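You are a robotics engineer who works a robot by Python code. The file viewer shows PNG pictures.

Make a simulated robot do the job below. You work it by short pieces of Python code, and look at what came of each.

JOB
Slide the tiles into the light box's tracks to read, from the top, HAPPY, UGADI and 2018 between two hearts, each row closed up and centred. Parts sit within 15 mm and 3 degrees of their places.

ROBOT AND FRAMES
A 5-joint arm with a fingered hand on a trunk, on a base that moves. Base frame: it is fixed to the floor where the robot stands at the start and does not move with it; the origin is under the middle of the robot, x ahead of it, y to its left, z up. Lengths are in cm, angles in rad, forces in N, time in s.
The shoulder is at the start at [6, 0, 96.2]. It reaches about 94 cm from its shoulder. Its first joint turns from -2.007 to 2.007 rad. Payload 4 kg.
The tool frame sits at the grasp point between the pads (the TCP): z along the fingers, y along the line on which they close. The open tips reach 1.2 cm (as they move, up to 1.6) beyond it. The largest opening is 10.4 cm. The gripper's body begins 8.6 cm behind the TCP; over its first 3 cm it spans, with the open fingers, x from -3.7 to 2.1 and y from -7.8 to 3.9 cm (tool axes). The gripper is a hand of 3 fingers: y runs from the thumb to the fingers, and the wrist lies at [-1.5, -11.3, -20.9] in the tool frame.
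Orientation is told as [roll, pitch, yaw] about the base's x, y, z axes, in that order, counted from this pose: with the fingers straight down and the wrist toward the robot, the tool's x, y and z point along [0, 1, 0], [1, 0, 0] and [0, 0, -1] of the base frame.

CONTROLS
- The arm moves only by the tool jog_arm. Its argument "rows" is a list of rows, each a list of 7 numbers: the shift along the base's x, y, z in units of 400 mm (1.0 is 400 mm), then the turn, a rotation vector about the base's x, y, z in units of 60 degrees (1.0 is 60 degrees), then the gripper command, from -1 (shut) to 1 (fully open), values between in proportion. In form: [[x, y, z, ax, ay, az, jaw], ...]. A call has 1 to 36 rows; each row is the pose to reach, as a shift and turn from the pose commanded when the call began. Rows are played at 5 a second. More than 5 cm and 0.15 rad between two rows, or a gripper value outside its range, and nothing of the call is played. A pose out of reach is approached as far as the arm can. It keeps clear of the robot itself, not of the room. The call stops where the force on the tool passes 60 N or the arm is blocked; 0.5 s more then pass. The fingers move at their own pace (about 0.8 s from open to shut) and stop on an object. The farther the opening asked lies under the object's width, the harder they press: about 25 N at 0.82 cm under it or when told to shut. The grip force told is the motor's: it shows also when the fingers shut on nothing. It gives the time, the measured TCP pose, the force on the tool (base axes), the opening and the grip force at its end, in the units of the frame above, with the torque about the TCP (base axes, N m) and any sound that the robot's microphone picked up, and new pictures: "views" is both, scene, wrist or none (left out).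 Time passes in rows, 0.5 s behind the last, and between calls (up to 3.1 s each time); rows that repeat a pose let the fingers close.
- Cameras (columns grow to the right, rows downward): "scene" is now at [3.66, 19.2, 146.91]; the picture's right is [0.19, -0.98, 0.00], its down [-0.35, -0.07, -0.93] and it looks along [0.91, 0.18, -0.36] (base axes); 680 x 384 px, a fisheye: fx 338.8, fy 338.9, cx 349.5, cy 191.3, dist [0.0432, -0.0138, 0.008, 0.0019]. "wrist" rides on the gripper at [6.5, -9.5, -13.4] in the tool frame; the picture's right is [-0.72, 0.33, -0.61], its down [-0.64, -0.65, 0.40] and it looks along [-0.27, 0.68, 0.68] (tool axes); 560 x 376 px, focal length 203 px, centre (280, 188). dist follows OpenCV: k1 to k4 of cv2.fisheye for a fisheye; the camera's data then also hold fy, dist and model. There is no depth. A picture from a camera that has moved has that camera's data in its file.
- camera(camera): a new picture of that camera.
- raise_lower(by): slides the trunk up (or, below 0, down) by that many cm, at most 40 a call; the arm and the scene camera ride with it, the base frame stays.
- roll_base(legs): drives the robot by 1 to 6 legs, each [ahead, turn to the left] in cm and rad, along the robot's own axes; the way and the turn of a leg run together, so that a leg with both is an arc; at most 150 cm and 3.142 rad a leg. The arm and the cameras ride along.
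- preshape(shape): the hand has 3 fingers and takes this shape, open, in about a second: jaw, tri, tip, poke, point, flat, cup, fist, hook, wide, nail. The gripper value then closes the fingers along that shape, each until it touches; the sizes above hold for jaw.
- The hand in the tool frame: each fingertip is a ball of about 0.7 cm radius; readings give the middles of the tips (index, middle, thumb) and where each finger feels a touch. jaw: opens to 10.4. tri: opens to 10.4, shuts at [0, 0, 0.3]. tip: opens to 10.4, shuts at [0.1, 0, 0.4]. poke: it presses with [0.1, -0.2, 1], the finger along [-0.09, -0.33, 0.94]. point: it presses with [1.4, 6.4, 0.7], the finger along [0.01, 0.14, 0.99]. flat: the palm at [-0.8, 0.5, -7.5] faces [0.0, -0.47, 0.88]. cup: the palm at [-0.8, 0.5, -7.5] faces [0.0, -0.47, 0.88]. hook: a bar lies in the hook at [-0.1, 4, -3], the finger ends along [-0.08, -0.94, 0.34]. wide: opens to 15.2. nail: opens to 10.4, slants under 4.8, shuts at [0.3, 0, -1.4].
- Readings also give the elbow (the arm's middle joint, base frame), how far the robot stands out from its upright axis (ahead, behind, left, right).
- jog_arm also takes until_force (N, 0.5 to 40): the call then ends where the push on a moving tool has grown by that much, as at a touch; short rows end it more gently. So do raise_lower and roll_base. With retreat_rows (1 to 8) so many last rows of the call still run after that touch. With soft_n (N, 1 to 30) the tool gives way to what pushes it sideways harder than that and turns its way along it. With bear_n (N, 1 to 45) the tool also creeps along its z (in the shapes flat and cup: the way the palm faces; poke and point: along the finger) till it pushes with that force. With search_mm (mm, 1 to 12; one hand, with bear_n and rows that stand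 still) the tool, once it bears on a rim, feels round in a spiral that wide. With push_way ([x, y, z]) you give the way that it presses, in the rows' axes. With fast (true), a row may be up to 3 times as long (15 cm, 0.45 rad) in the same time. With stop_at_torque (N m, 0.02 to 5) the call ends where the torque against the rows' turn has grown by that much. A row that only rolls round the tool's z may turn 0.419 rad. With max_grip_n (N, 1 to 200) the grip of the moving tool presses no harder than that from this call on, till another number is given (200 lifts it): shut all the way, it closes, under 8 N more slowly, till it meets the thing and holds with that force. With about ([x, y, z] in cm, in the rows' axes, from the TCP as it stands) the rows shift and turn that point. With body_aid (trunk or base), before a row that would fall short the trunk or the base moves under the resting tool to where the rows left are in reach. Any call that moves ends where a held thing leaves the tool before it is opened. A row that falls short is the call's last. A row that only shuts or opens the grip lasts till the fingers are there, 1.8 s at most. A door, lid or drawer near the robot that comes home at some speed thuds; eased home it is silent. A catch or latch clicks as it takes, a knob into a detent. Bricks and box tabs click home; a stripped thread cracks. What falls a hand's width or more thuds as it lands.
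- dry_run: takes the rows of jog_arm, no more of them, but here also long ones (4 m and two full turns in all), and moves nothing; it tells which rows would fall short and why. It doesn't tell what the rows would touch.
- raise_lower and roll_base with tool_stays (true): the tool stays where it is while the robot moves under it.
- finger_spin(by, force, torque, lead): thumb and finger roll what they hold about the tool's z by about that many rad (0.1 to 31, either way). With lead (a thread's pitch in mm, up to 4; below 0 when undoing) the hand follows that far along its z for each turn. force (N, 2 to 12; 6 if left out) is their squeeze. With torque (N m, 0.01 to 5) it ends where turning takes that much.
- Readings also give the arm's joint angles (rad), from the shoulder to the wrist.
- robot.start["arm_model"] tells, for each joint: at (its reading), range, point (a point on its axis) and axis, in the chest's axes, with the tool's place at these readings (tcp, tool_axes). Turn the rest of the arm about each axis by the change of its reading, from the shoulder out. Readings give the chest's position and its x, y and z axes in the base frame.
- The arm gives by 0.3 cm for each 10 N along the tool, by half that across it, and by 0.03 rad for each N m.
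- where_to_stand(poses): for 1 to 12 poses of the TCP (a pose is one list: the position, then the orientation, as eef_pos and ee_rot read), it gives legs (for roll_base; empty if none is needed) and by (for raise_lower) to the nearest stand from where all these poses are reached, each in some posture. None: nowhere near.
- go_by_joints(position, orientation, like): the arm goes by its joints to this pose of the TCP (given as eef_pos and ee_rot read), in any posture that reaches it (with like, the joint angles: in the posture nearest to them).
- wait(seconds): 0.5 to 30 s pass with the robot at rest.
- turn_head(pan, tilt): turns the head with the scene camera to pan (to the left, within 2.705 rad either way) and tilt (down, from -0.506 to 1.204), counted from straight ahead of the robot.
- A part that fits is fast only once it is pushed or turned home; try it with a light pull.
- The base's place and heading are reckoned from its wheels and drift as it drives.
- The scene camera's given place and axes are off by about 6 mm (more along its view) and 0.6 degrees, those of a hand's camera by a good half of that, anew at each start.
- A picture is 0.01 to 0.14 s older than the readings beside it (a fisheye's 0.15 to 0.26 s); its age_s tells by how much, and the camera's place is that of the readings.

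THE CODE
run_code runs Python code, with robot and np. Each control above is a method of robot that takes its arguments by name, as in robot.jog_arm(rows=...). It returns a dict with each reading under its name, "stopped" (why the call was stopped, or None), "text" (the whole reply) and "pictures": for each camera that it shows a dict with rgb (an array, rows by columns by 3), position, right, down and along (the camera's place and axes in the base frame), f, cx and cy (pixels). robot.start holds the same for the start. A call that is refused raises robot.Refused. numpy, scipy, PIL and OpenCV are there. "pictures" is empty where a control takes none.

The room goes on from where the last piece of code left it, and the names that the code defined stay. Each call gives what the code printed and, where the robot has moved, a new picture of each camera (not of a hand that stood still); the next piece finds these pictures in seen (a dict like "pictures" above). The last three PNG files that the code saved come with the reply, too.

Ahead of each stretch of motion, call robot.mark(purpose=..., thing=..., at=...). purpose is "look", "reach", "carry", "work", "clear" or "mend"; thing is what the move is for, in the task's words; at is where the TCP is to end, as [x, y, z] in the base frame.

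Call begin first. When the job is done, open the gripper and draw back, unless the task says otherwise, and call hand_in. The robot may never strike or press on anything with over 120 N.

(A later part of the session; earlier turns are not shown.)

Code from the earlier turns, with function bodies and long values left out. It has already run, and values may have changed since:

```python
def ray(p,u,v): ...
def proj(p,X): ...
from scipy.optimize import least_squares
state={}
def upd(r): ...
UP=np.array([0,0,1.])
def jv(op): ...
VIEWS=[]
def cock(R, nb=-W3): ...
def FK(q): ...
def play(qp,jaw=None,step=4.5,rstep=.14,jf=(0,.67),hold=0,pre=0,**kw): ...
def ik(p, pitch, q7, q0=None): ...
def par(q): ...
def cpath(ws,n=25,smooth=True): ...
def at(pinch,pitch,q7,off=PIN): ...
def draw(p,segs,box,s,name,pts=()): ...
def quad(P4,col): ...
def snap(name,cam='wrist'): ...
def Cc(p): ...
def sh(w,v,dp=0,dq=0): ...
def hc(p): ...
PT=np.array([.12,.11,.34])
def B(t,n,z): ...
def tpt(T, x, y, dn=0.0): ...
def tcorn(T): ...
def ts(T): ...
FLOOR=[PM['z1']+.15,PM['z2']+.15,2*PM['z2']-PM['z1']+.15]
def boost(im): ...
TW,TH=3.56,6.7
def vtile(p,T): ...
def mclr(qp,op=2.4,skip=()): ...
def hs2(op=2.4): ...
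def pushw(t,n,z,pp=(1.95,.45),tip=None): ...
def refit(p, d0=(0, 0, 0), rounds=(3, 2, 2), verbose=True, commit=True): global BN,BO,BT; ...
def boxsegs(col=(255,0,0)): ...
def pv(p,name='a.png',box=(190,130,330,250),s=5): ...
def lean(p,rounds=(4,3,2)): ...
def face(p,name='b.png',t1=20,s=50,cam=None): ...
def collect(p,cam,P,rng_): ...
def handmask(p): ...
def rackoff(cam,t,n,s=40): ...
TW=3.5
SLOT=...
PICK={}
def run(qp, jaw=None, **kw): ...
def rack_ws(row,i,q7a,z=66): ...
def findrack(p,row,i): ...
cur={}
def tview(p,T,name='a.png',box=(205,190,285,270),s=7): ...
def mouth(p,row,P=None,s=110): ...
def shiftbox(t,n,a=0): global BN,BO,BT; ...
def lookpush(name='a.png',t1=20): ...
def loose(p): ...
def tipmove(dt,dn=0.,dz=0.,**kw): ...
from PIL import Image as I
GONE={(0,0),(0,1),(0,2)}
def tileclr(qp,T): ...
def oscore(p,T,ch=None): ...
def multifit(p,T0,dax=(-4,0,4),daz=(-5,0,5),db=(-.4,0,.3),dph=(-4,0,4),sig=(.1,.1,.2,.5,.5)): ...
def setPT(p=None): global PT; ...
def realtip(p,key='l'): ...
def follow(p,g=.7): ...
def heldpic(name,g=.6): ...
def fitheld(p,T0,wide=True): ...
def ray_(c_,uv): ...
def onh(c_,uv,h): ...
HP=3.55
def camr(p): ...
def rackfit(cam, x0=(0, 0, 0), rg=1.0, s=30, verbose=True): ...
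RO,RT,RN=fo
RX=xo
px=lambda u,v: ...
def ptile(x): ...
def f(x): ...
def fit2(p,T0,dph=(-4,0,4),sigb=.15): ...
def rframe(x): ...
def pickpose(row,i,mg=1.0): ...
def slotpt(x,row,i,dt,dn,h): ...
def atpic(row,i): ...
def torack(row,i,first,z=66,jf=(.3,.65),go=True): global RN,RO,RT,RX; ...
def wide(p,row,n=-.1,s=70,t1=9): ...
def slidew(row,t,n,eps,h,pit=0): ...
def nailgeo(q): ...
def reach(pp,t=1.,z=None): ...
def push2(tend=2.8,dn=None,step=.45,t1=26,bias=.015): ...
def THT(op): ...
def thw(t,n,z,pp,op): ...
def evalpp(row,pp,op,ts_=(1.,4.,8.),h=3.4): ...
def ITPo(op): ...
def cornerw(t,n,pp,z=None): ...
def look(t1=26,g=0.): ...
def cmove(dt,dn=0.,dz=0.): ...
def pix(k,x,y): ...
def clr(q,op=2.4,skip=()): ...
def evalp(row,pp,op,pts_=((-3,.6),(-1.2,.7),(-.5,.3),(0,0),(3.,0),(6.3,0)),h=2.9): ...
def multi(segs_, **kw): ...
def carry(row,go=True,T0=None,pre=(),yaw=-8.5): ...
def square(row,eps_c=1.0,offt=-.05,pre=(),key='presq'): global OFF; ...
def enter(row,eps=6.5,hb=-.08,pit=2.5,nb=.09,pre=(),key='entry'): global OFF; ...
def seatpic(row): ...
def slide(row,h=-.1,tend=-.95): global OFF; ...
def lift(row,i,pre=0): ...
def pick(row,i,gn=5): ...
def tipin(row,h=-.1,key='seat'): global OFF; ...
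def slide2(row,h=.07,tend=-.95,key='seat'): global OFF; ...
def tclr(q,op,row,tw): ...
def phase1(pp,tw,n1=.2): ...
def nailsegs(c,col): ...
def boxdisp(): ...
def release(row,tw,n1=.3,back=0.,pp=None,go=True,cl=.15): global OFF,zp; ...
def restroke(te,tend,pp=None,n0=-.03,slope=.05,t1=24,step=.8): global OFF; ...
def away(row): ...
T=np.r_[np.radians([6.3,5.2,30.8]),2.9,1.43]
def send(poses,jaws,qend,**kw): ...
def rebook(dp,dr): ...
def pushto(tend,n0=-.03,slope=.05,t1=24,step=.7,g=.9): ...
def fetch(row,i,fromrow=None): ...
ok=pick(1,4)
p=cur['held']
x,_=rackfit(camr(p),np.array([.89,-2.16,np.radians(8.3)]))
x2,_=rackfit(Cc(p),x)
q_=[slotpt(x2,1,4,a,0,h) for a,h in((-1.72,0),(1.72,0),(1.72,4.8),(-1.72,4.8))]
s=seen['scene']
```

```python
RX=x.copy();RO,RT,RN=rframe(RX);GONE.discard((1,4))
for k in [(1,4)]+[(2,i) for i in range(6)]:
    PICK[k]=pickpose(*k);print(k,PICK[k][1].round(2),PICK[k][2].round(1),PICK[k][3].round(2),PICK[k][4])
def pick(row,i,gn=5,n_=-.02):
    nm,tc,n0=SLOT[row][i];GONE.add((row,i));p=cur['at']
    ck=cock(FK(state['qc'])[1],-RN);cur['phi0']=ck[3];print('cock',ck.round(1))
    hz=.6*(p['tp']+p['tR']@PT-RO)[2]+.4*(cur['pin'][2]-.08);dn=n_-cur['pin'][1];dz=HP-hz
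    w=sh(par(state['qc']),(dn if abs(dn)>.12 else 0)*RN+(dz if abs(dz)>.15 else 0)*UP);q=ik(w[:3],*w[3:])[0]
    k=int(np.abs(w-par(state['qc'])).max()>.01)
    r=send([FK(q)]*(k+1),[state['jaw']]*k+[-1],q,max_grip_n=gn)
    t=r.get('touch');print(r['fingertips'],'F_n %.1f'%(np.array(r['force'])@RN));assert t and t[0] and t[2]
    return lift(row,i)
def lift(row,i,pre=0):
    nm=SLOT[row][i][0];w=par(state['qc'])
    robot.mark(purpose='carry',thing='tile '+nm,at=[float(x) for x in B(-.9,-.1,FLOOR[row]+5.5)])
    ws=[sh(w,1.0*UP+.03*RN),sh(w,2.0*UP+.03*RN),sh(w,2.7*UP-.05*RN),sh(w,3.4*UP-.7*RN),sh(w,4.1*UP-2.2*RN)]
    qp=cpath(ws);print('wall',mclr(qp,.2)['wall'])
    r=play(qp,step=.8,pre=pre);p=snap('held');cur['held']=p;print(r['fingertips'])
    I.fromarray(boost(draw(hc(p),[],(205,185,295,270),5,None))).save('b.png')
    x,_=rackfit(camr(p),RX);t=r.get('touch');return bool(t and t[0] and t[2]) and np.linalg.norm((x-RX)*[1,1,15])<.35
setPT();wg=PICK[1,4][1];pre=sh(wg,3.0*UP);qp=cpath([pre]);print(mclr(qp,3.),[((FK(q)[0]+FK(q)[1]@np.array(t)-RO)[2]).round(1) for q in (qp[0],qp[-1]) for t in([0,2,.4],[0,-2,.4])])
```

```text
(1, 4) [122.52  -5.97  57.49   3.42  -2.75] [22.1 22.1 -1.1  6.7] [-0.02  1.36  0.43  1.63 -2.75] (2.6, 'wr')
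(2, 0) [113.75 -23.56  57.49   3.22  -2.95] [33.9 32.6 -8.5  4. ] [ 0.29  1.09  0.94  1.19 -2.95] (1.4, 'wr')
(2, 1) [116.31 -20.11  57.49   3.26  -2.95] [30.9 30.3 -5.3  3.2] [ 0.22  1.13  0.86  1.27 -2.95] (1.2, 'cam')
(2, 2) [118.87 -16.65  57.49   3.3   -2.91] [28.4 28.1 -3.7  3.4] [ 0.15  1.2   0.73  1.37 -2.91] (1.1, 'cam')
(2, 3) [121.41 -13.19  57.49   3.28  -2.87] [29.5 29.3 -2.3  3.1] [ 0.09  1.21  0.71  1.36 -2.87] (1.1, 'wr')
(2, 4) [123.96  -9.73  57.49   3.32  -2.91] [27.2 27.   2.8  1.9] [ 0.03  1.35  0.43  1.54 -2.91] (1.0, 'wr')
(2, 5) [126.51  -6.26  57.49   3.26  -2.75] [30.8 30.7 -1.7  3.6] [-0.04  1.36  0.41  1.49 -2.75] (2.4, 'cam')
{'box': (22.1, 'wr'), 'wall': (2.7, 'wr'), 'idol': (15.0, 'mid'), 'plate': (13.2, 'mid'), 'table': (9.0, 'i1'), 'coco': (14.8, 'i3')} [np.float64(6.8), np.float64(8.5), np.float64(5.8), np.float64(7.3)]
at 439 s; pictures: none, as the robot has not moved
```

```python
wg=at(slotpt(x2,1,4,1.03,0.,HP+.1),PICK[1,4][1][3],PICK[1,4][1][4],PT);pre=sh(wg,3.0*UP)
robot.mark(purpose='mend',thing='take tile I again',at=[float(v) for v in wg[:3]])
r=multi([dict(ws=[sh(pre,.6*UP-.5*RN),sh(pre,-.3*UP),wg],step=.9,jaw=jv(2.5),jf=(0,.25))]);assert not r.get('touch')
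atpic(1,4)
```

```text
8 rows t 441.2 | err [ 0.09  0.01 -0.06] [ 0. -4.  8.] F [-0.9, 0.0, -0.1] T [0.01, 0.03, -0.01] op 2.33 grip 0.1 chest 81.25 []
rack at t 0.75 n -2.35 turn 7.74 deg, 11 labels, rms 0.02
pinch from slot middle [1.04 0.14 3.65] read h 3.58 [-0.02  1.84  0.46] [-0.04 -1.95  0.33]
at 441 s; pictures: scene, wrist, a.png
```

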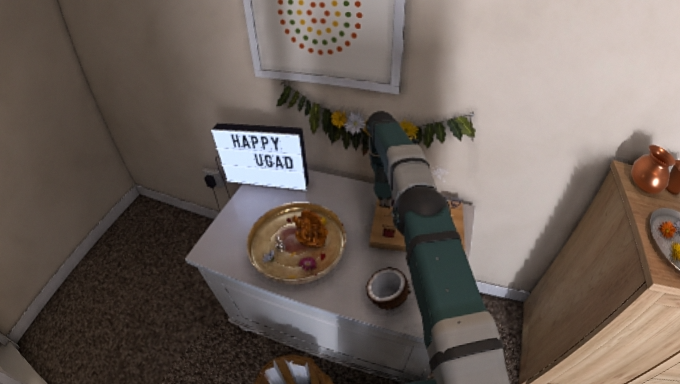

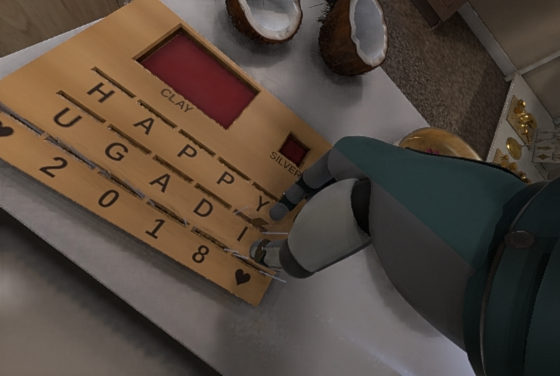

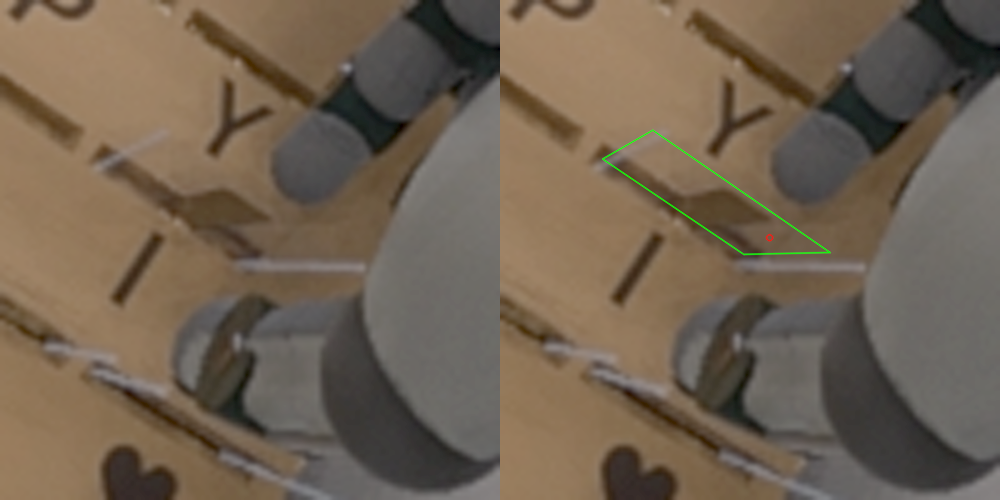

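```python
pa,pb=cur['held'],cur['at']
im1=boost(draw(Cc(pa),[],(210,215,275,265),12,None));im2=boost(draw(Cc(pb),[],(228,198,293,248),12,None))
I.fromarray(np.hstack([im1,im2])).save('a.png')
s=seen['scene'];I.fromarray(boost(draw(s,[],(370,175,420,225),14,None))).save('b.png');print(state['r']['text'])
```

```text
time: 441.2
eef_pos: [122.56, -6.07, 57.52]
ee_rot: [0.111, 0.388, 2.49]
force: [-0.9, 0.0, -0.1]
torque: [0.01, 0.03, -0.01]
opening: 2.33
finger_force: 0.1
shape: tip
fingertips: [[-0.02, 1.84, 0.46], [-0.84, -0.26, -4.72], [-0.04, -1.95, 0.33]]
joint angles: [-0.021, 1.349, 0.0, 0.445, 0.0, 1.621, -2.761]
elbow: [93.34, 6.48, 85.15]
joints allow a turn about the tool's z of: [0.0, 0.0]
trunk travel left (down, up): [-32.6, 66.4]
robot x, y, heading: [55.93, 19.5, -0.345]
stands out: [80.2, 28.6, 32.6, 32.6]
chest position: [55.63, 19.38, 81.25]
chest axes: [[0.9411, -0.338, -0.0002], [0.338, 0.9411, -0.0001], [0.0002, 0.0, 1.0]]
head pan, tilt: [-0.101, 0.75]
stops so far: 1
at 441 s; pictures: a.png, b.png
```

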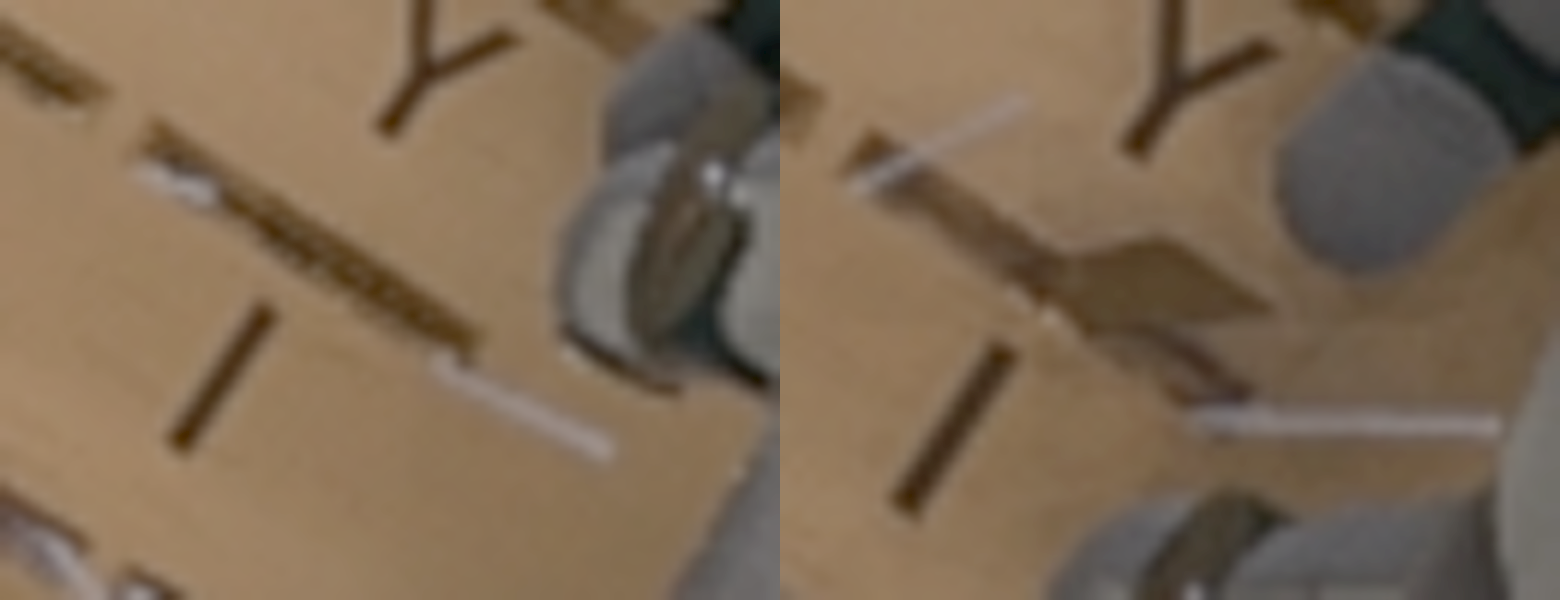

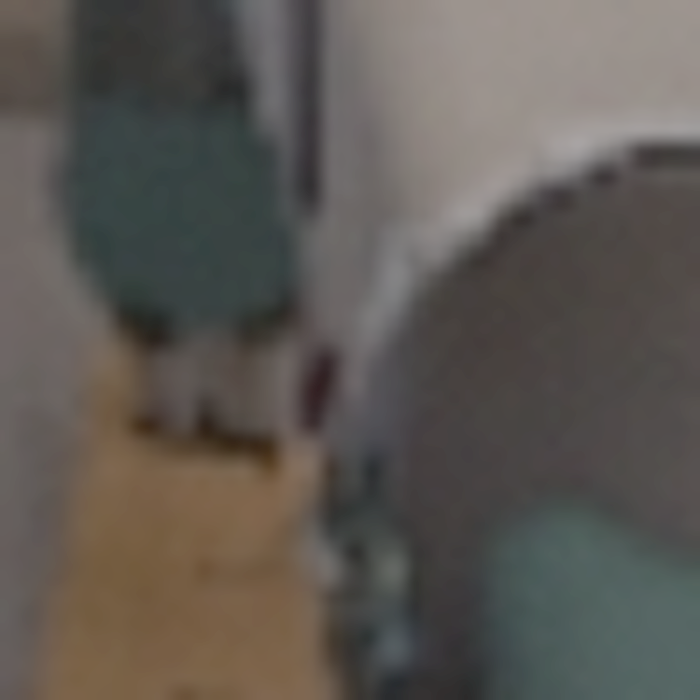

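```python
xa,_=rackfit(Cc(pa),RX);xb,_=rackfit(Cc(pb),RX)
def rk(X,x):
    O,T_,N_=rframe(x);nm,tc,n0=SLOT[1][4];return ((X-O)@np.stack([T_,N_,UP],1)-[tc,n0,0]).round(2)
A=lambda u,v:(210+u/12-.5,215+v/12-.5);Bq=lambda u,v:(228+(u-780)/12-.5,198+v/12-.5)
def onz(p,x,uv,h):
    d=ray(Cc(p),*uv);c=Cc(p)['position'];return rk(c+d*((RO[2]+h-c[2])/d[2]),x)
for nm,p_,x_,uv in (('held L0',pa,xa,A(142,172)),('held R0',pa,xa,A(437,365)),('at L0',pb,xb,Bq(850,193)),('at R0',pb,xb,Bq(1190,420))):print(nm,onz(p_,x_,uv,0))
for nm,p_,x_,uv in (('held L1',pa,xa,A(215,197)),('held R1',pa,xa,A(612,452)),('at L1',pb,xb,Bq(1028,100)),('at R1+',pb,xb,Bq(1500,425))):print(nm,[onz(p_,x_,uv,h).tolist() for h in (4.8,5.7,6.7)])
for nm,uv in (('glyph',Bq(1095,245)),('glyph',Bq(1165,235)),('glyph',Bq(1275,310)),('glyph',Bq(1090,335)),('g',Bq(1025,280))):print(nm,[onz(pb,xb,uv,h).tolist() for h in (0,.9,4,5.8)])
for nm,uv in (('slot L',Bq(858,150)),('slot R',Bq(1235,400))):print(nm,onz(pb,xb,uv,0))
P_,R=FK(state['qc'])
for nm,(c_,r_) in hs2(2.4).items():print(nm,rk(P_+R@np.array(c_),xb),r_)
```

```text
rack at t 0.78 n -2.18 turn 8.06 deg, 12 labels, rms 0.00
rack at t 0.75 n -2.35 turn 7.74 deg, 11 labels, rms 0.02
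held L0 [-1.7   0.22  0.  ]
held R0 [1.71 0.24 0.  ]
at L0 [-1.73  0.27  0.  ]
at R0 [1.69 0.27 0.  ]
held L1 [[-1.55, 0.2, 4.8], [-1.65, 0.22, 5.7], [-1.77, 0.25, 6.7]]
held R1 [[2.21, 0.18, 4.8], [1.93, 0.21, 5.7], [1.63, 0.24, 6.7]]
at L1 [[-1.51, -0.12, 4.8], [-1.62, 0.08, 5.7], [-1.73, 0.31, 6.7]]
at R1+ [[2.35, -0.13, 4.8], [2.02, 0.07, 5.7], [1.65, 0.3, 6.7]]
glyph [[0.2, -0.5, 0.0], [0.05, -0.33, 0.9], [-0.49, 0.26, 4.0], [-0.81, 0.6, 5.8]]
glyph [[0.66, -0.9, 0.0], [0.49, -0.72, 0.9], [-0.12, -0.07, 4.0], [-0.48, 0.31, 5.8]]
glyph [[1.83, -0.91, 0.0], [1.6, -0.72, 0.9], [0.81, -0.07, 4.0], [0.35, 0.3, 5.8]]
glyph [[0.58, 0.14, 0.0], [0.41, 0.29, 0.9], [-0.19, 0.77, 4.0], [-0.54, 1.05, 5.8]]
g [[-0.13, 0.07, 0.0], [-0.27, 0.21, 0.9], [-0.76, 0.71, 4.0], [-1.05, 1.0, 5.8]]
slot L [-1.88 -0.05  0.  ]
slot R [ 1.94 -0.08  0.  ]
thumb [1.14 2.   4.38] 0.85
t1 [1.24 2.11 5.44] 1.0
t2 [1.39 2.03 9.63] 1.6
t3 [ 2.15  1.4  13.62] 2.7
i1 [ 1.26 -2.44  4.15] 0.75
i2 [ 1.32 -4.37  4.66] 0.9
i3 [ 1.39 -5.51  8.54] 1.3
mid [ 2.91 -4.01  7.54] 1.8
palm [ 2.98 -4.04 12.95] 3.3
p2 [ 3.62 -0.78 16.9 ] 3.8
p3 [ 4.19  1.17 21.41] 4.0
wr [ 5.03  2.92 27.36] 4.7
cam [-3.78  3.57 20.58] 2.3
at 441 s; pictures: none, as the robot has not moved
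```

```python
w=sh(par(state['qc']),1.8*UP);GONE.add((1,4))
ck=cock(FK(state['qc'])[1],-RN);cur['phi0']=ck[3];print(ck)
r=multi([dict(ws=[w],step=.7,hold=1),dict(jaw=-1,hold=1)],max_grip_n=5);t=r.get('touch');print(r['fingertips'])
p=snap('held');I.fromarray(boost(draw(hc(p),[],(205,185,295,270),5,None))).save('b.png')
```

```text
[22.12 22.08 -1.23  6.77]
6 rows t 444.0 | err [ 0.08 -0.07 -0.19] [ 3. -3. 11.] F [0.6, 0.8, 0.0] T [0.05, 0.03, 0.01] op 0.0 grip 4.6 chest 81.25 ['mean force: [0.1, 0.18, 0.27]', 'touch: [[0.07, 0.1, 0.64], -, [0.04, -0.3, -0.23]]']
[[0.06, 0.6, 0.44], [-0.93, -0.24, -5.09], [-0.01, -0.7, 0.34]]
at 444 s; pictures: scene, wrist, b.png
```

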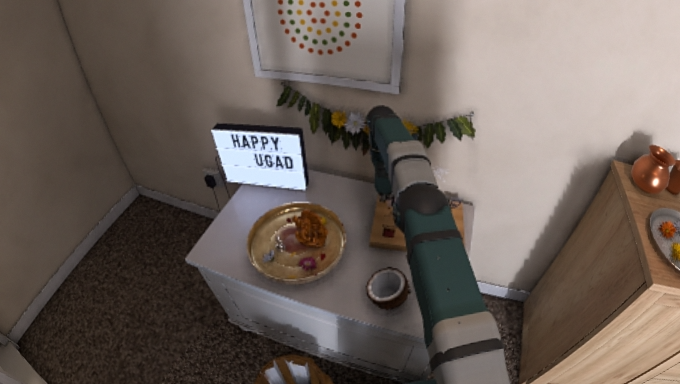

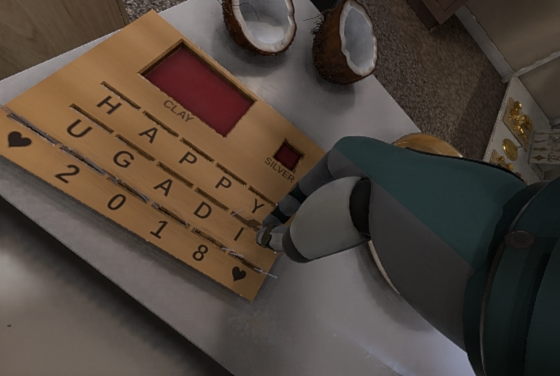

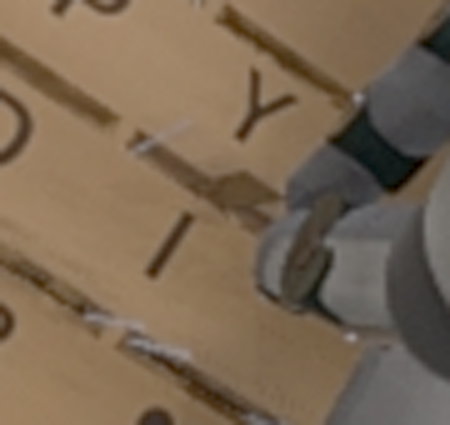

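```python
w=par(state['qc'])
robot.mark(purpose='carry',thing='tile I',at=[float(x) for x in B(-.9,-.1,FLOOR[1]+5.5)])
r=play(cpath([sh(w,.8*UP-.05*RN),sh(w,1.6*UP-.7*RN),sh(w,2.3*UP-2.2*RN)]),step=.8);p=snap('held');cur['held']=p;t=r.get('touch');print(r['fingertips'])
I.fromarray(boost(draw(hc(p),[],(205,185,295,270),5,None))).save('b.png')
if t and t[0] and t[2]: carry(1,T0=np.r_[np.radians([4.7,4.0,cur['phi0']+2.5]),2.85,1.33])
```

```text
6 rows t 445.5 | err [ 0.12  0.   -0.15] [ 2. -5. 10.] F [-0.5, -0.5, 0.5] T [0.0, 0.02, 0.03] op 0.0 grip 5.0 chest 81.25 []
[[0.16, 0.13, 0.3], [-0.87, -0.27, -5.73], [-0.02, -0.51, 0.36]]
at 446 s; pictures: scene, wrist, b.png
```

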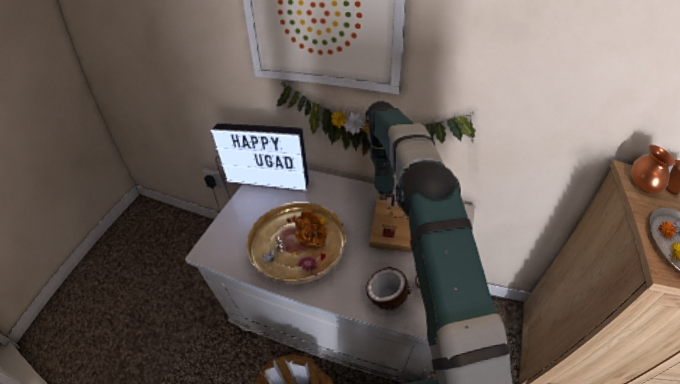

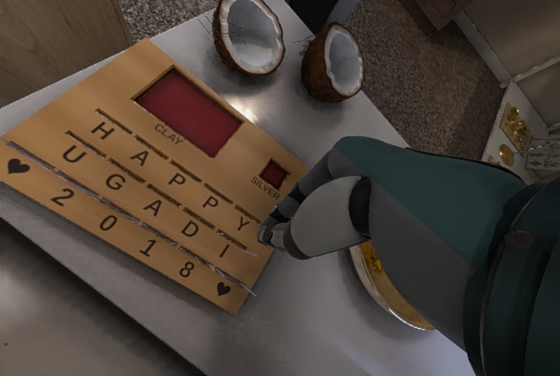

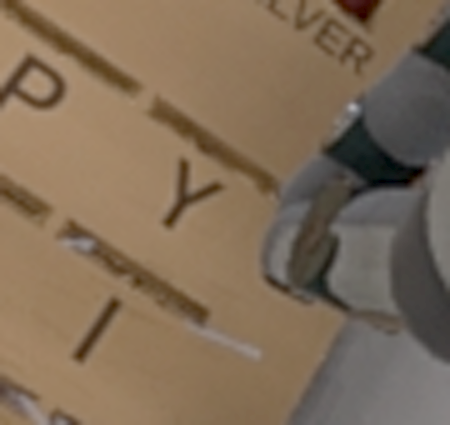

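```python
GONE.discard((1,4));pc_=cur['held']
x,_=rackfit(camr(pc_),np.array([1.2,-2.8,np.radians(10.5)]));x,_=rackfit(camr(pc_),x);xc,_=rackfit(Cc(pc_),x)
print('rack middle moved',np.linalg.norm(slotpt(x,1,2,0,-4,0)-slotpt(np.zeros(3),1,2,0,-4,0)),'I slot moved',(slotpt(x,1,4,0,0,0)-slotpt(RX,1,4,0,0,0))@np.stack([RT,RN],1))
im1=boost(draw(Cc(pc_),[],(205,218,270,268),12,None));pm=[v for v in VIEWS if v['name']=='held'][-2];im2=boost(draw(Cc(pm),[],(222,195,287,245),12,None))
I.fromarray(np.hstack([im1,im2])).save('a.png')
s=robot.camera(camera='scene')['pictures']['scene'];I.fromarray(boost(draw(s,[],(368,180,418,230),14,None))).save('b.png')
```

```text
rack at t 0.91 n -2.13 turn 8.41 deg, 11 labels, rms 0.03
rack at t 0.90 n -2.13 turn 8.39 deg, 11 labels, rms 0.03
rack at t 0.81 n -2.30 turn 7.89 deg, 11 labels, rms 0.02
rack middle moved 2.1103816338366883 I slot moved [0.   0.03]
at 446 s; pictures: a.png, b.png
```

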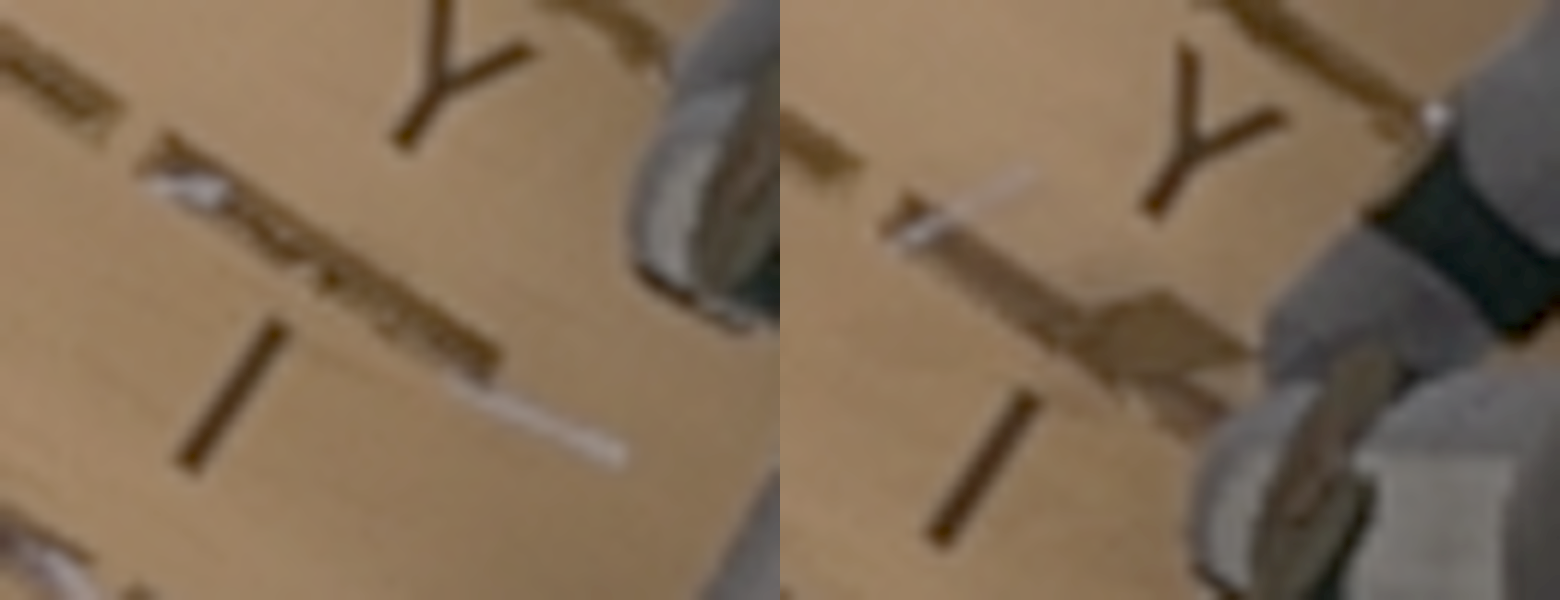

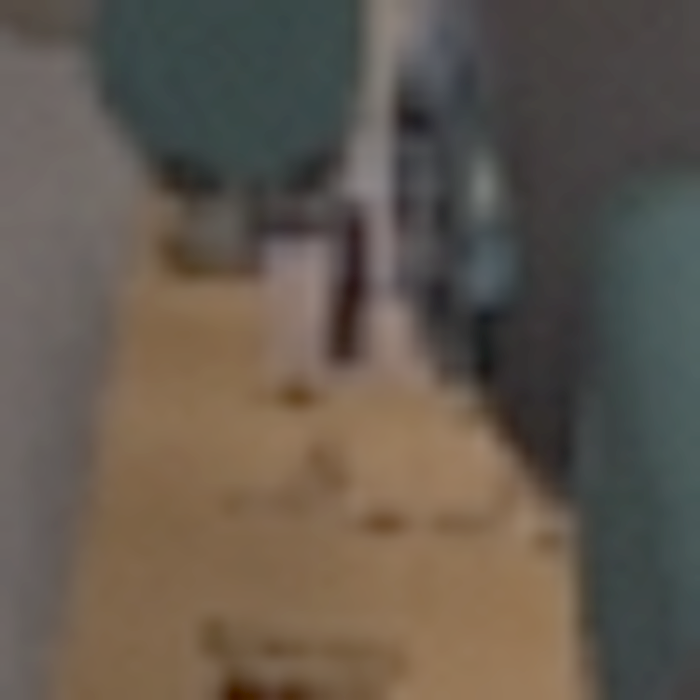

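```python
setPT();wg=at(slotpt(xc,1,4,1.03,.2,5.2),PICK[1,4][1][3],PICK[1,4][1][4],PT)
robot.mark(purpose='mend',thing='free tile I from the rack',at=[float(v) for v in wg[:3]])
sg=[dict(ws=[sh(wg,2.6*UP-.6*RN),sh(wg,1.9*UP),wg],step=.9,jaw=jv(2.5),jf=(0,.25),hold=1)]
qs,n_=multi(sg,dry=True);print(mclr(qs,3.))
r=multi(sg);assert not r.get('touch')
atpic(1,4)
```

```text
{'box': (21.6, 'wr'), 'wall': (2.5, 'wr'), 'idol': (14.8, 'mid'), 'plate': (12.5, 'mid'), 'table': (7.7, 'i1'), 'coco': (14.5, 'i2')}
8 rows t 447.3 | err [-0.12 -0.27 -0.14] [ 3. -2.  9.] F [0.0, 0.4, 0.5] T [0.0, -0.01, 0.03] op 2.29 grip 0.0 chest 81.25 []
rack at t 1.03 n -2.23 turn 7.75 deg, 11 labels, rms 0.02
pinch from slot middle [0.83 0.09 5.2 ] read h 5.05 [0.01 2.03 0.42] [ 0.03 -2.08  0.25]
at 447 s; pictures: scene, wrist, a.png
```

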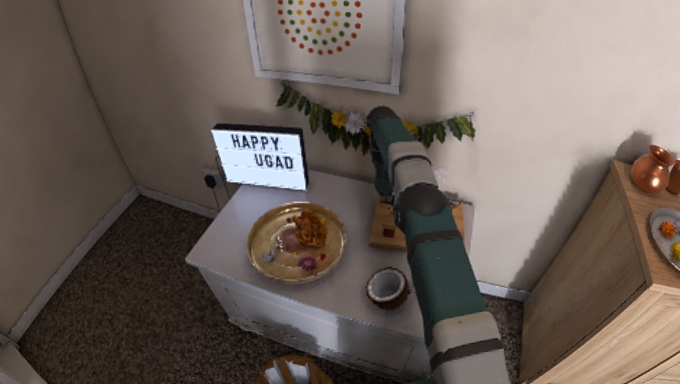

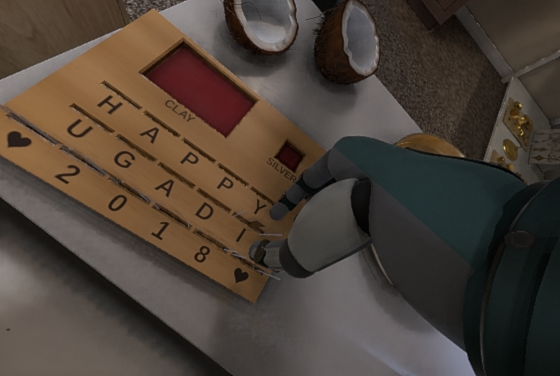

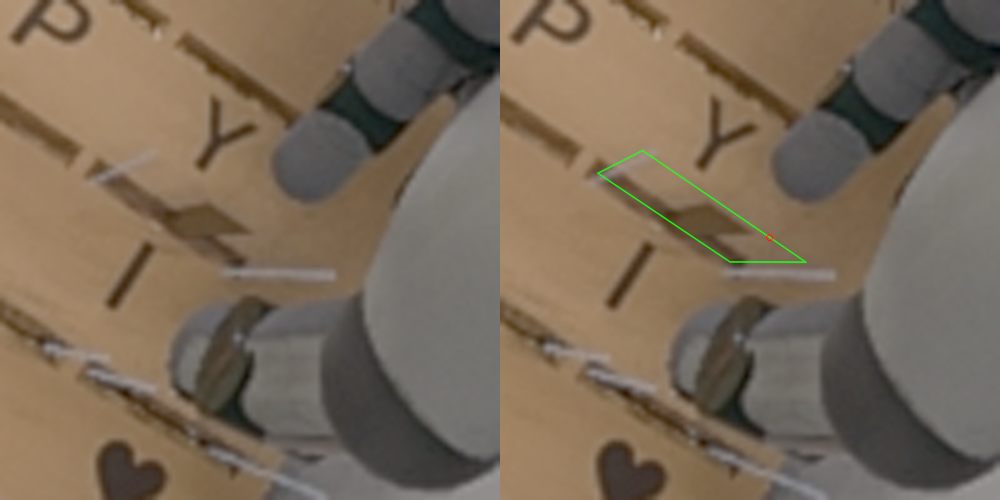

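```python
pd=cur['at'];xd,_=rackfit(Cc(pd),RX);Z=lambda u,v:(215+u/5-.5,180+v/5-.5)
for nm,uv in (('L1',Z(155,153)),('R1',Z(334,275))):print(nm,[onz(pd,xd,uv,h).tolist() for h in (6.1,6.4,6.7)])
q=state['qc'];r=send([FK(q)],[-1],q,max_grip_n=12);print(r['fingertips'])
r=upd(robot.wait(seconds=.5));print(r['force'],r['torque'],r['finger_force'],r.get('touch'),r['fingertips'])
p=snap('held');I.fromarray(boost(draw(hc(p),[],(205,185,295,270),7,None))).save('b.png')
```

```text
rack at t 1.03 n -2.23 turn 7.75 deg, 11 labels, rms 0.02
L1 [[-1.68, 0.17, 6.1], [-1.71, 0.23, 6.4], [-1.75, 0.29, 6.7]]
R1 [[1.84, 0.17, 6.1], [1.73, 0.23, 6.4], [1.63, 0.29, 6.7]]
1 rows t 448.6 | err [-0.17 -0.24 -0.16] [ 4. -0. 11.] F [-1.9, 3.0, -0.4] T [0.05, 0.06, 0.01] op 0.0 grip 12.1 chest 81.24 ['mean force: [-0.31, 0.52, 0.14]', 'touch: [[0.11, 0.01, 0.59], -, [0.07, -0.42, -0.27]]']
[[0.24, 0.48, 0.42], [-0.92, -0.33, -4.95], [0.02, -0.8, 0.26]]
[0.6, 1.1, -0.3] [0.04, 0.08, 0.02] 11.9 [[0.05, 0.13, 0.58], None, [0.06, -0.31, -0.19]] [[0.18, 0.52, 0.4], [-0.79, -0.34, -5.29], [-0.05, -0.73, 0.16]]
at 449 s; pictures: scene, wrist, b.png
```

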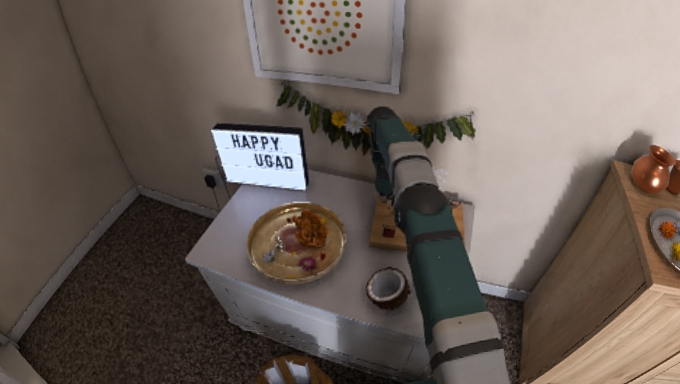

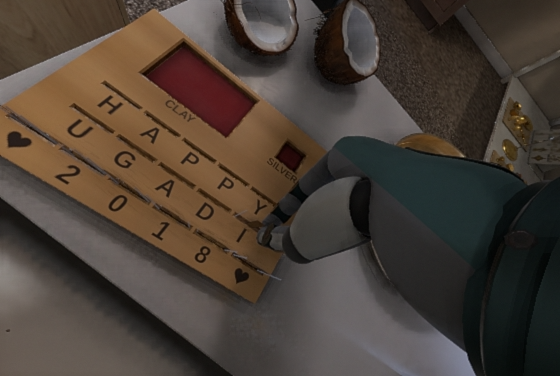

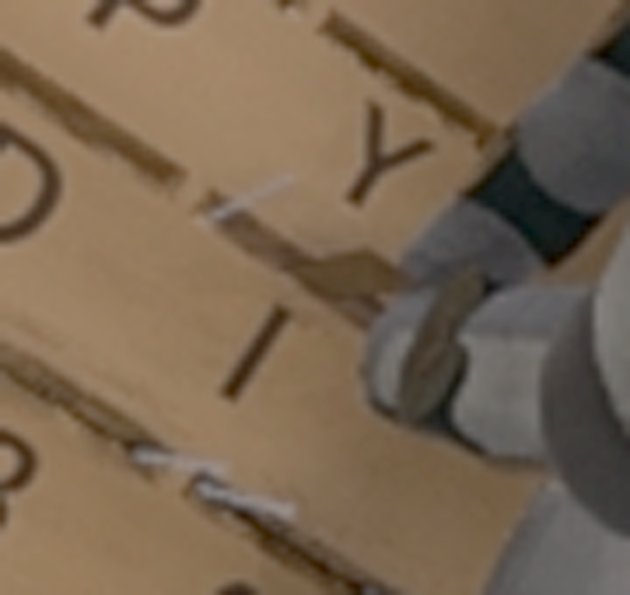

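```python
w=par(state['qc'])
r=play(cpath([sh(w,.55*UP)]),step=.14,hold=2,until_force=9);print(r['fingertips'])
p=snap('held');x_,_=rackfit(camr(p),RX);I.fromarray(boost(draw(hc(p),[],(205,185,295,270),7,None))).save('b.png')
```

```text
7 rows t 450.7 | err [ 0.05 -0.06 -0.21] [ 2.  0. 12.] F [1.9, 0.4, -6.1] T [0.03, 0.08, 0.01] op 0.0 grip 12.3 chest 81.25 ['mean force: [0.11, 0.07, -5.8]', 'touch: [[0.11, 0.24, 0.53], -, [-0.02, -0.17, -0.14]]']
[[0.15, 0.6, 0.33], [-0.76, -0.25, -5.78], [0.04, -0.52, 0.26]]
rack at t 1.12 n -2.11 turn 8.44 deg, 12 labels, rms 0.03
at 451 s; pictures: scene, wrist, b.png
```

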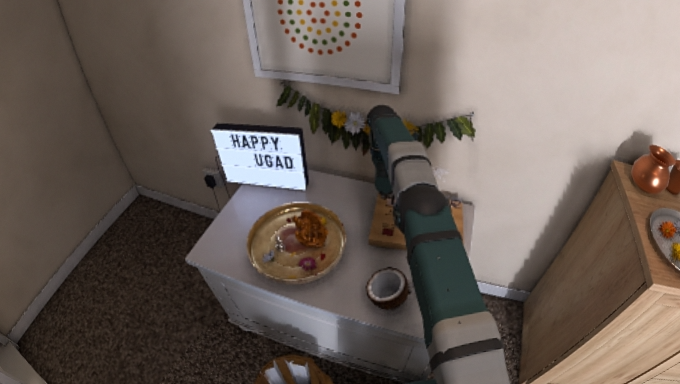

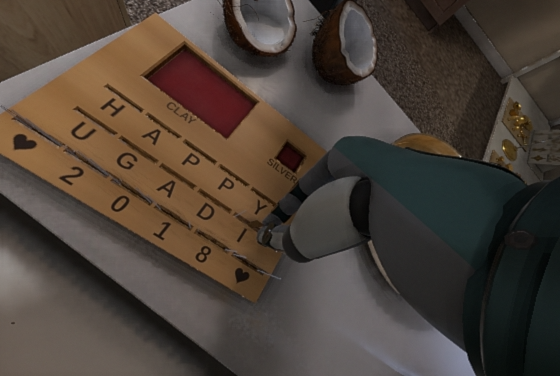

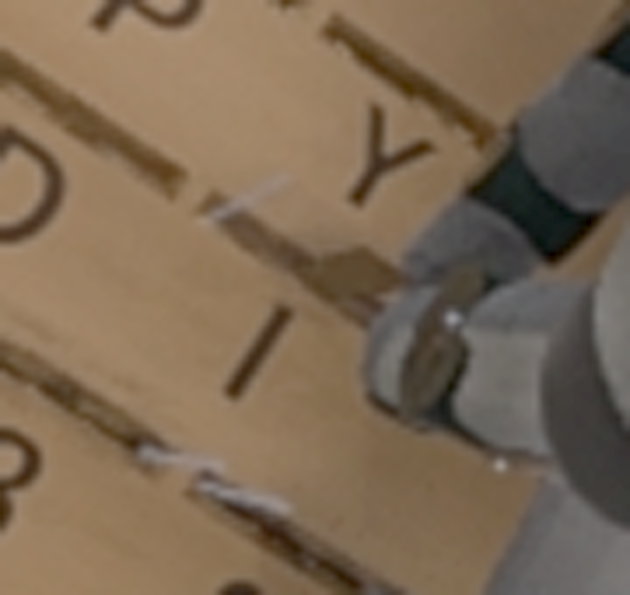

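```python
p0_=cur['pull0']=p
r=upd(robot.wait(seconds=6));print(r['force'],r['torque'],r['finger_force'],r.get('touch'),r['fingertips'],[l for l in r['text'].split('\n') if 'sound' in l or 'stop' in l])
p=snap('held');x_,_=rackfit(camr(p),RX);I.fromarray(np.hstack([boost(draw(hc(v),[],(220,195,290,265),10,None)) for v in (p0_,p)])).save('b.png')
```

```text
[-0.1, 0.1, 0.9] [-0.02, 0.03, -0.02] 11.3 [[0.05, 0.0, 0.27], None, [-0.05, -0.08, 0.31]] [[0.2, 0.24, 0.22], [-0.84, -0.12, -5.89], [-0.24, -0.46, 0.21]] ['stops so far: 1']
rack at t 1.14 n -1.84 turn 7.28 deg, 11 labels, rms 0.04
at 457 s; pictures: scene, wrist, b.png
```

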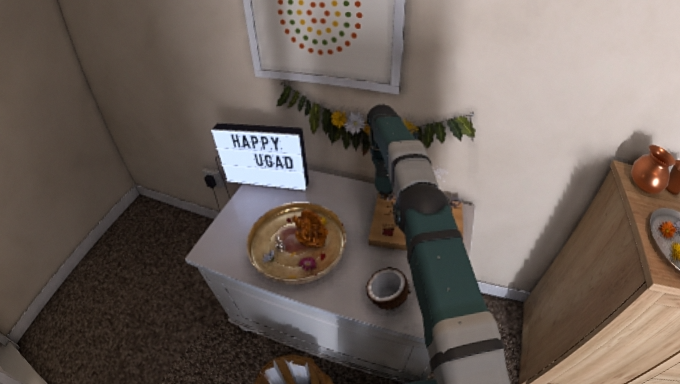

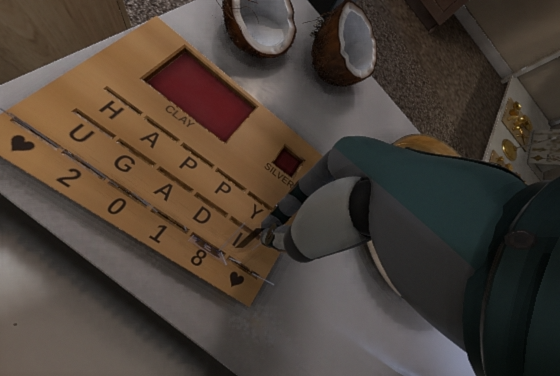

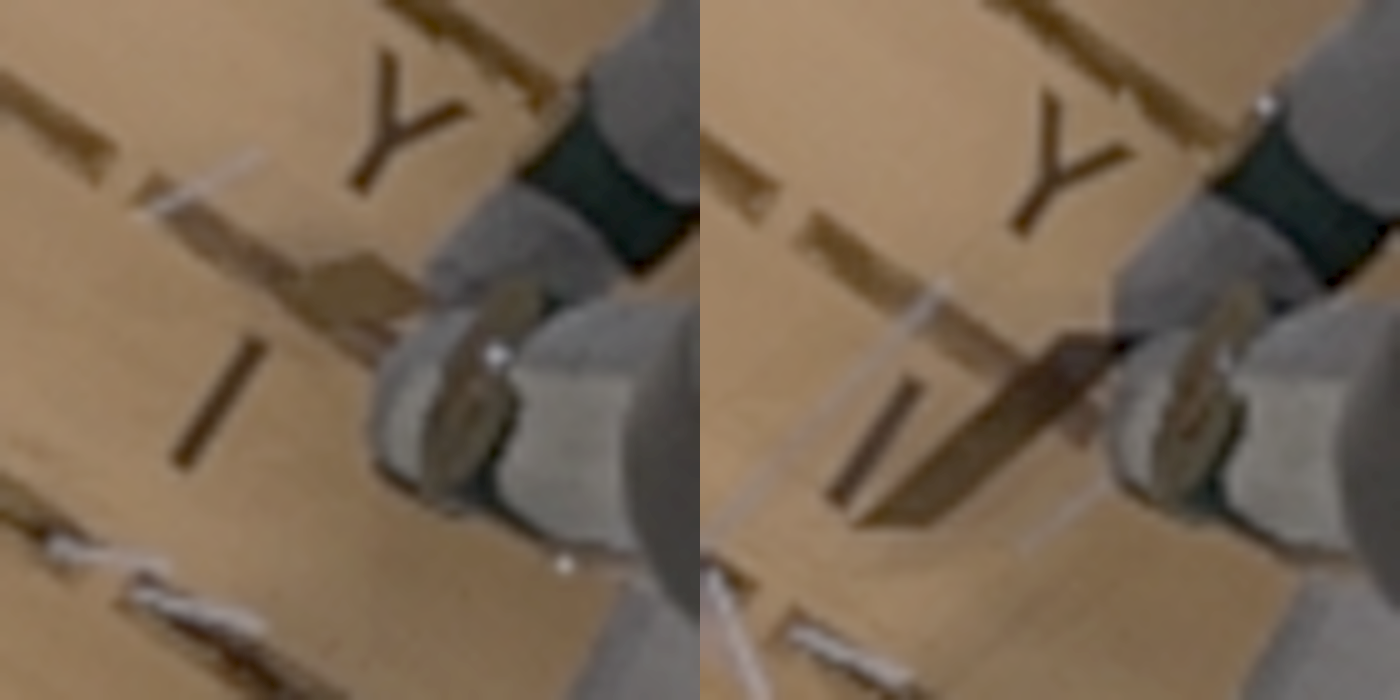

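```python
cur['held']=p;GONE.add((1,4));RX=x_.copy();RO,RT,RN=rframe(RX);setPT(p);print(PT)
I.fromarray(boost(draw(hc(p),[],(180,195,300,295),9,None))).save('b.png')
T=multifit(p,np.r_[np.radians([6,4,9]),2.65,1.0],dax=(-4,2,8),daz=(-5,0,5),db=(-.4,0,.3),dph=(-4,4));tview(p,T)
P_,R=FK(state['qc']);print({k:rk(P_+R@v,x_) for k,v in tcorn(T).items()})
```

```text
[ 0.05 -0.08  0.18]
19.7 ax 11.7 az 8.2 phi 6.9 a 2.12 b 0.25 {'L': 13.5, 'To': 1.9, 'Bo': 4.3}
18.2 ax 0.9 az 10.9 phi 3.7 a 2.85 b 0.50 {'L': 1.0, 'To': 1.9, 'Bo': 8.7, 'R': 6.6}
17.8 ax 18.8 az 5.0 phi 8.0 a 2.23 b 0.69 {'L': 12.7, 'To': 1.9, 'Bo': 3.2}
17.8 ax 0.9 az 11.0 phi 3.8 a 2.86 b 0.52 {'L': 0.9, 'To': 1.6, 'Bo': 8.7, 'R': 6.6}
Traceback (most recent call last):
  File "code229", line 3, in <module>
    T=multifit(p,np.r_[np.radians([6,4,9]),2.65,1.0],dax=(-4,2,8),daz=(-5,0,5),db=(-.4,0,.3),dph=(-4,4));tview(p,T)
                                                                                                         ~~~~~^^^^^
  File "code73", line 30, in tview
    cam=p['cam'];a=draw(cam,[],box,s,None);b=draw(cam,boxsegs()+quad([p['vp']+p['vR']@v for v in tcorn(T).values()],(0,255,0)),box,s,None)
        ~^^^^^^^
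KeyError: 'cam'
at 457 s; pictures: b.png
```

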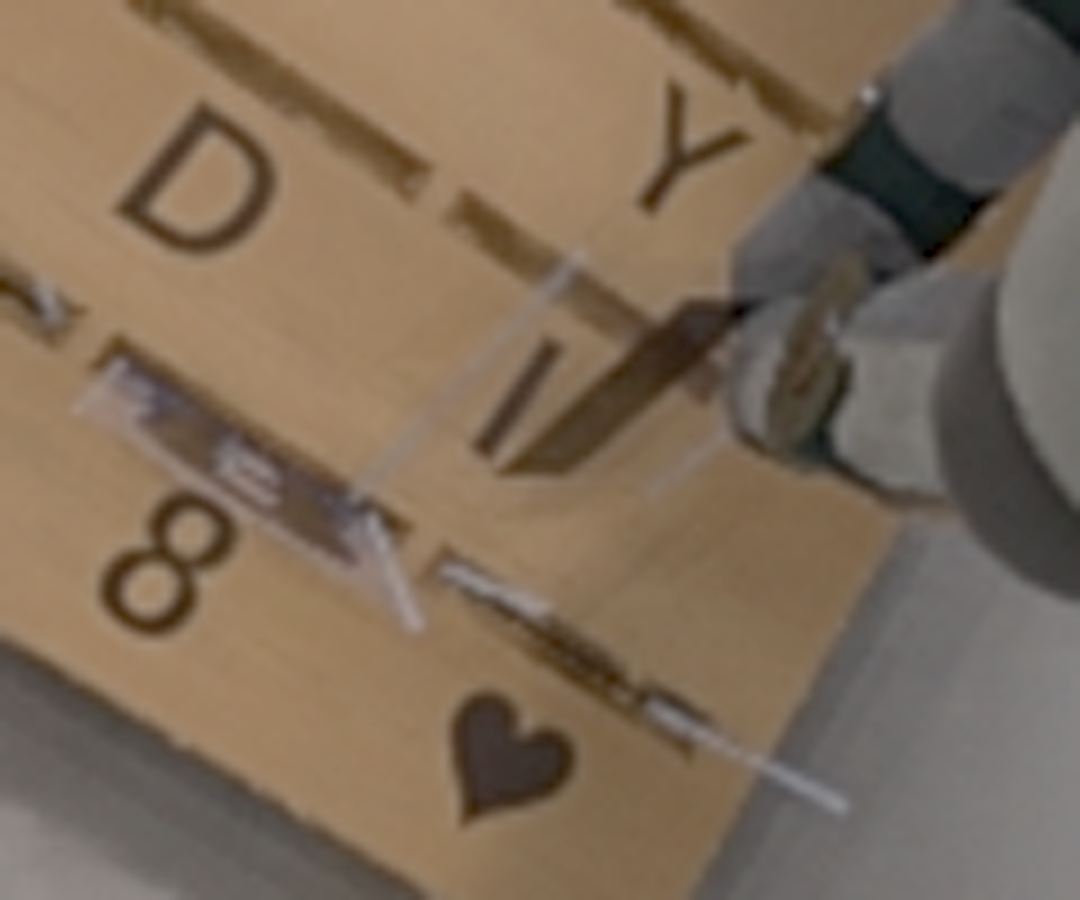

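```python
Y=lambda u,v:np.array([180+u/9-.5,195+v/9-.5]);cam=hc(p)
def f(T):
    pr=lambda x,y:proj(cam,tpt(T,x,y))[0];o=[pr(0.05,-.05)-Y(582,255),pr(0.05,TH)-Y(360,500),pr(1.32,5.8)-Y(497,472),pr(2.15,5.8)-Y(572,472),pr(1.32,.75)-Y(685,302)]
    a,b=pr(TW,0),pr(TW,TH);n_=np.array([-(b-a)[1],(b-a)[0]]);n_/=np.linalg.norm(n_)
    return np.r_[np.concatenate(o),(Y(720,435)-a)@n_,(Y(652,495)-a)@n_]
o=least_squares(f,np.r_[np.radians([6,4,9]),2.65,1.0]);T=o.x;print(ts(T),o.fun.round(1))
P_,R=FK(state['qc']);print({k:rk(P_+R@v,x_) for k,v in tcorn(T).items()})
I.fromarray(boost(draw(cam,quad(list(tcorn(T).values()),(0,255,0)),(180,195,300,295),9,None))).save('b.png')
```

```text
ax 32.5 az 6.4 phi 9.5 a 2.62 b 0.90 [-0.1  0.3 -0.3 -0.   0.2  0.  -0.  -0.1  0.  -0.4  0.6 -0.2]
{'TL': array([-1.39,  0.74,  7.21]), 'BL': array([-1.05,  3.29,  1.02]), 'BR': array([1.9 , 1.48, 0.45]), 'TR': array([ 1.55, -1.07,  6.63])}
at 457 s; pictures: b.png
```

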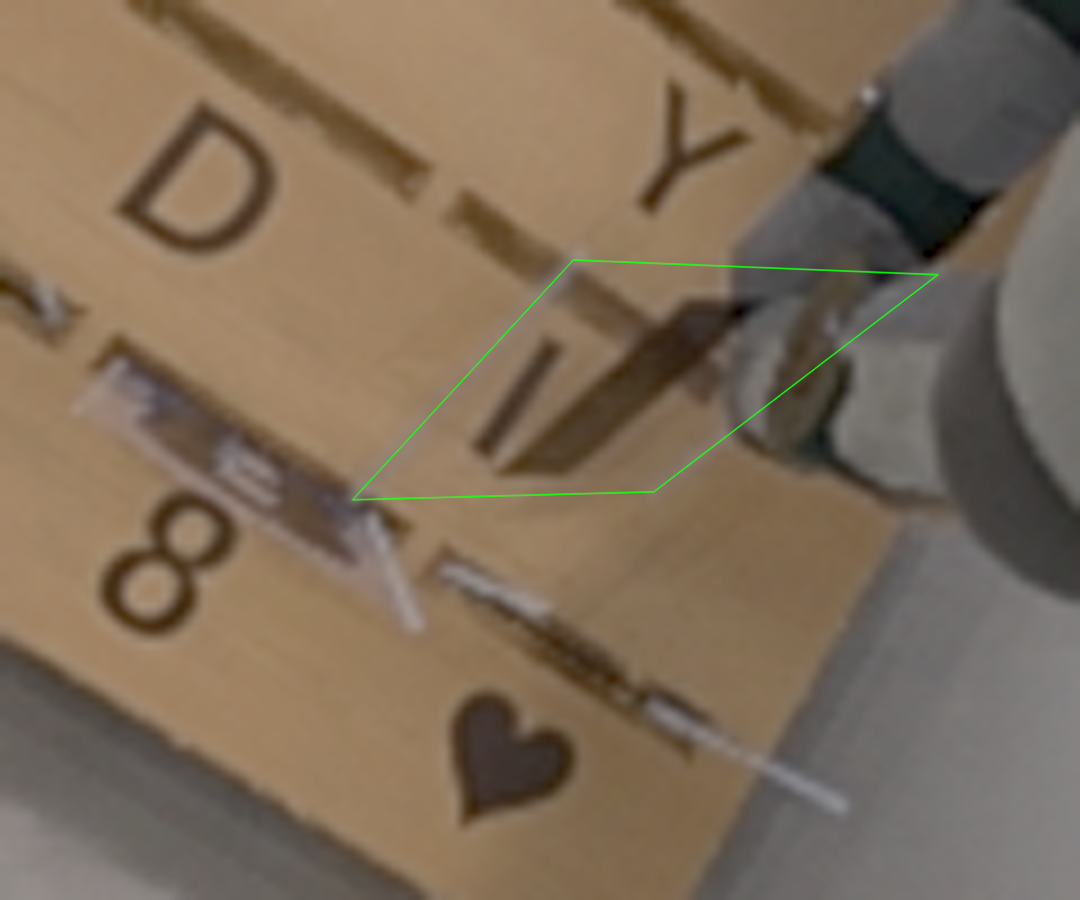

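```python
w=par(state['qc'])
robot.mark(purpose='carry',thing='tile I',at=[float(x) for x in B(-.9,-.1,FLOOR[1]+5.5)])
r=play(cpath([sh(w,.5*UP-.5*RN),sh(w,2.0*UP-2.2*RN)]),step=.7,pre=1,max_grip_n=5);p=snap('held');cur['held']=p;print(r['fingertips'])
setPT(p);I.fromarray(boost(draw(hc(p),[],(180,195,300,295),9,None))).save('b.png');x_,_=rackfit(camr(p),RX)
```

```text
7 rows t 458.6 | err [-0.06  0.02 -0.14] [ 2. -6.  9.] F [0.6, -0.3, 0.0] T [0.0, 0.01, -0.04] op 0.0 grip 4.8 chest 81.25 ['touch: [[0.19, -0.03, 0.44], -, [0.19, -0.13, 0.32]]']
[[0.11, 0.54, 0.43], [-0.79, -0.21, -5.72], [0.18, -0.65, 0.29]]
rack at t 1.12 n -1.83 turn 7.34 deg, 9 labels, rms 0.02
at 459 s; pictures: scene, wrist, b.png
```

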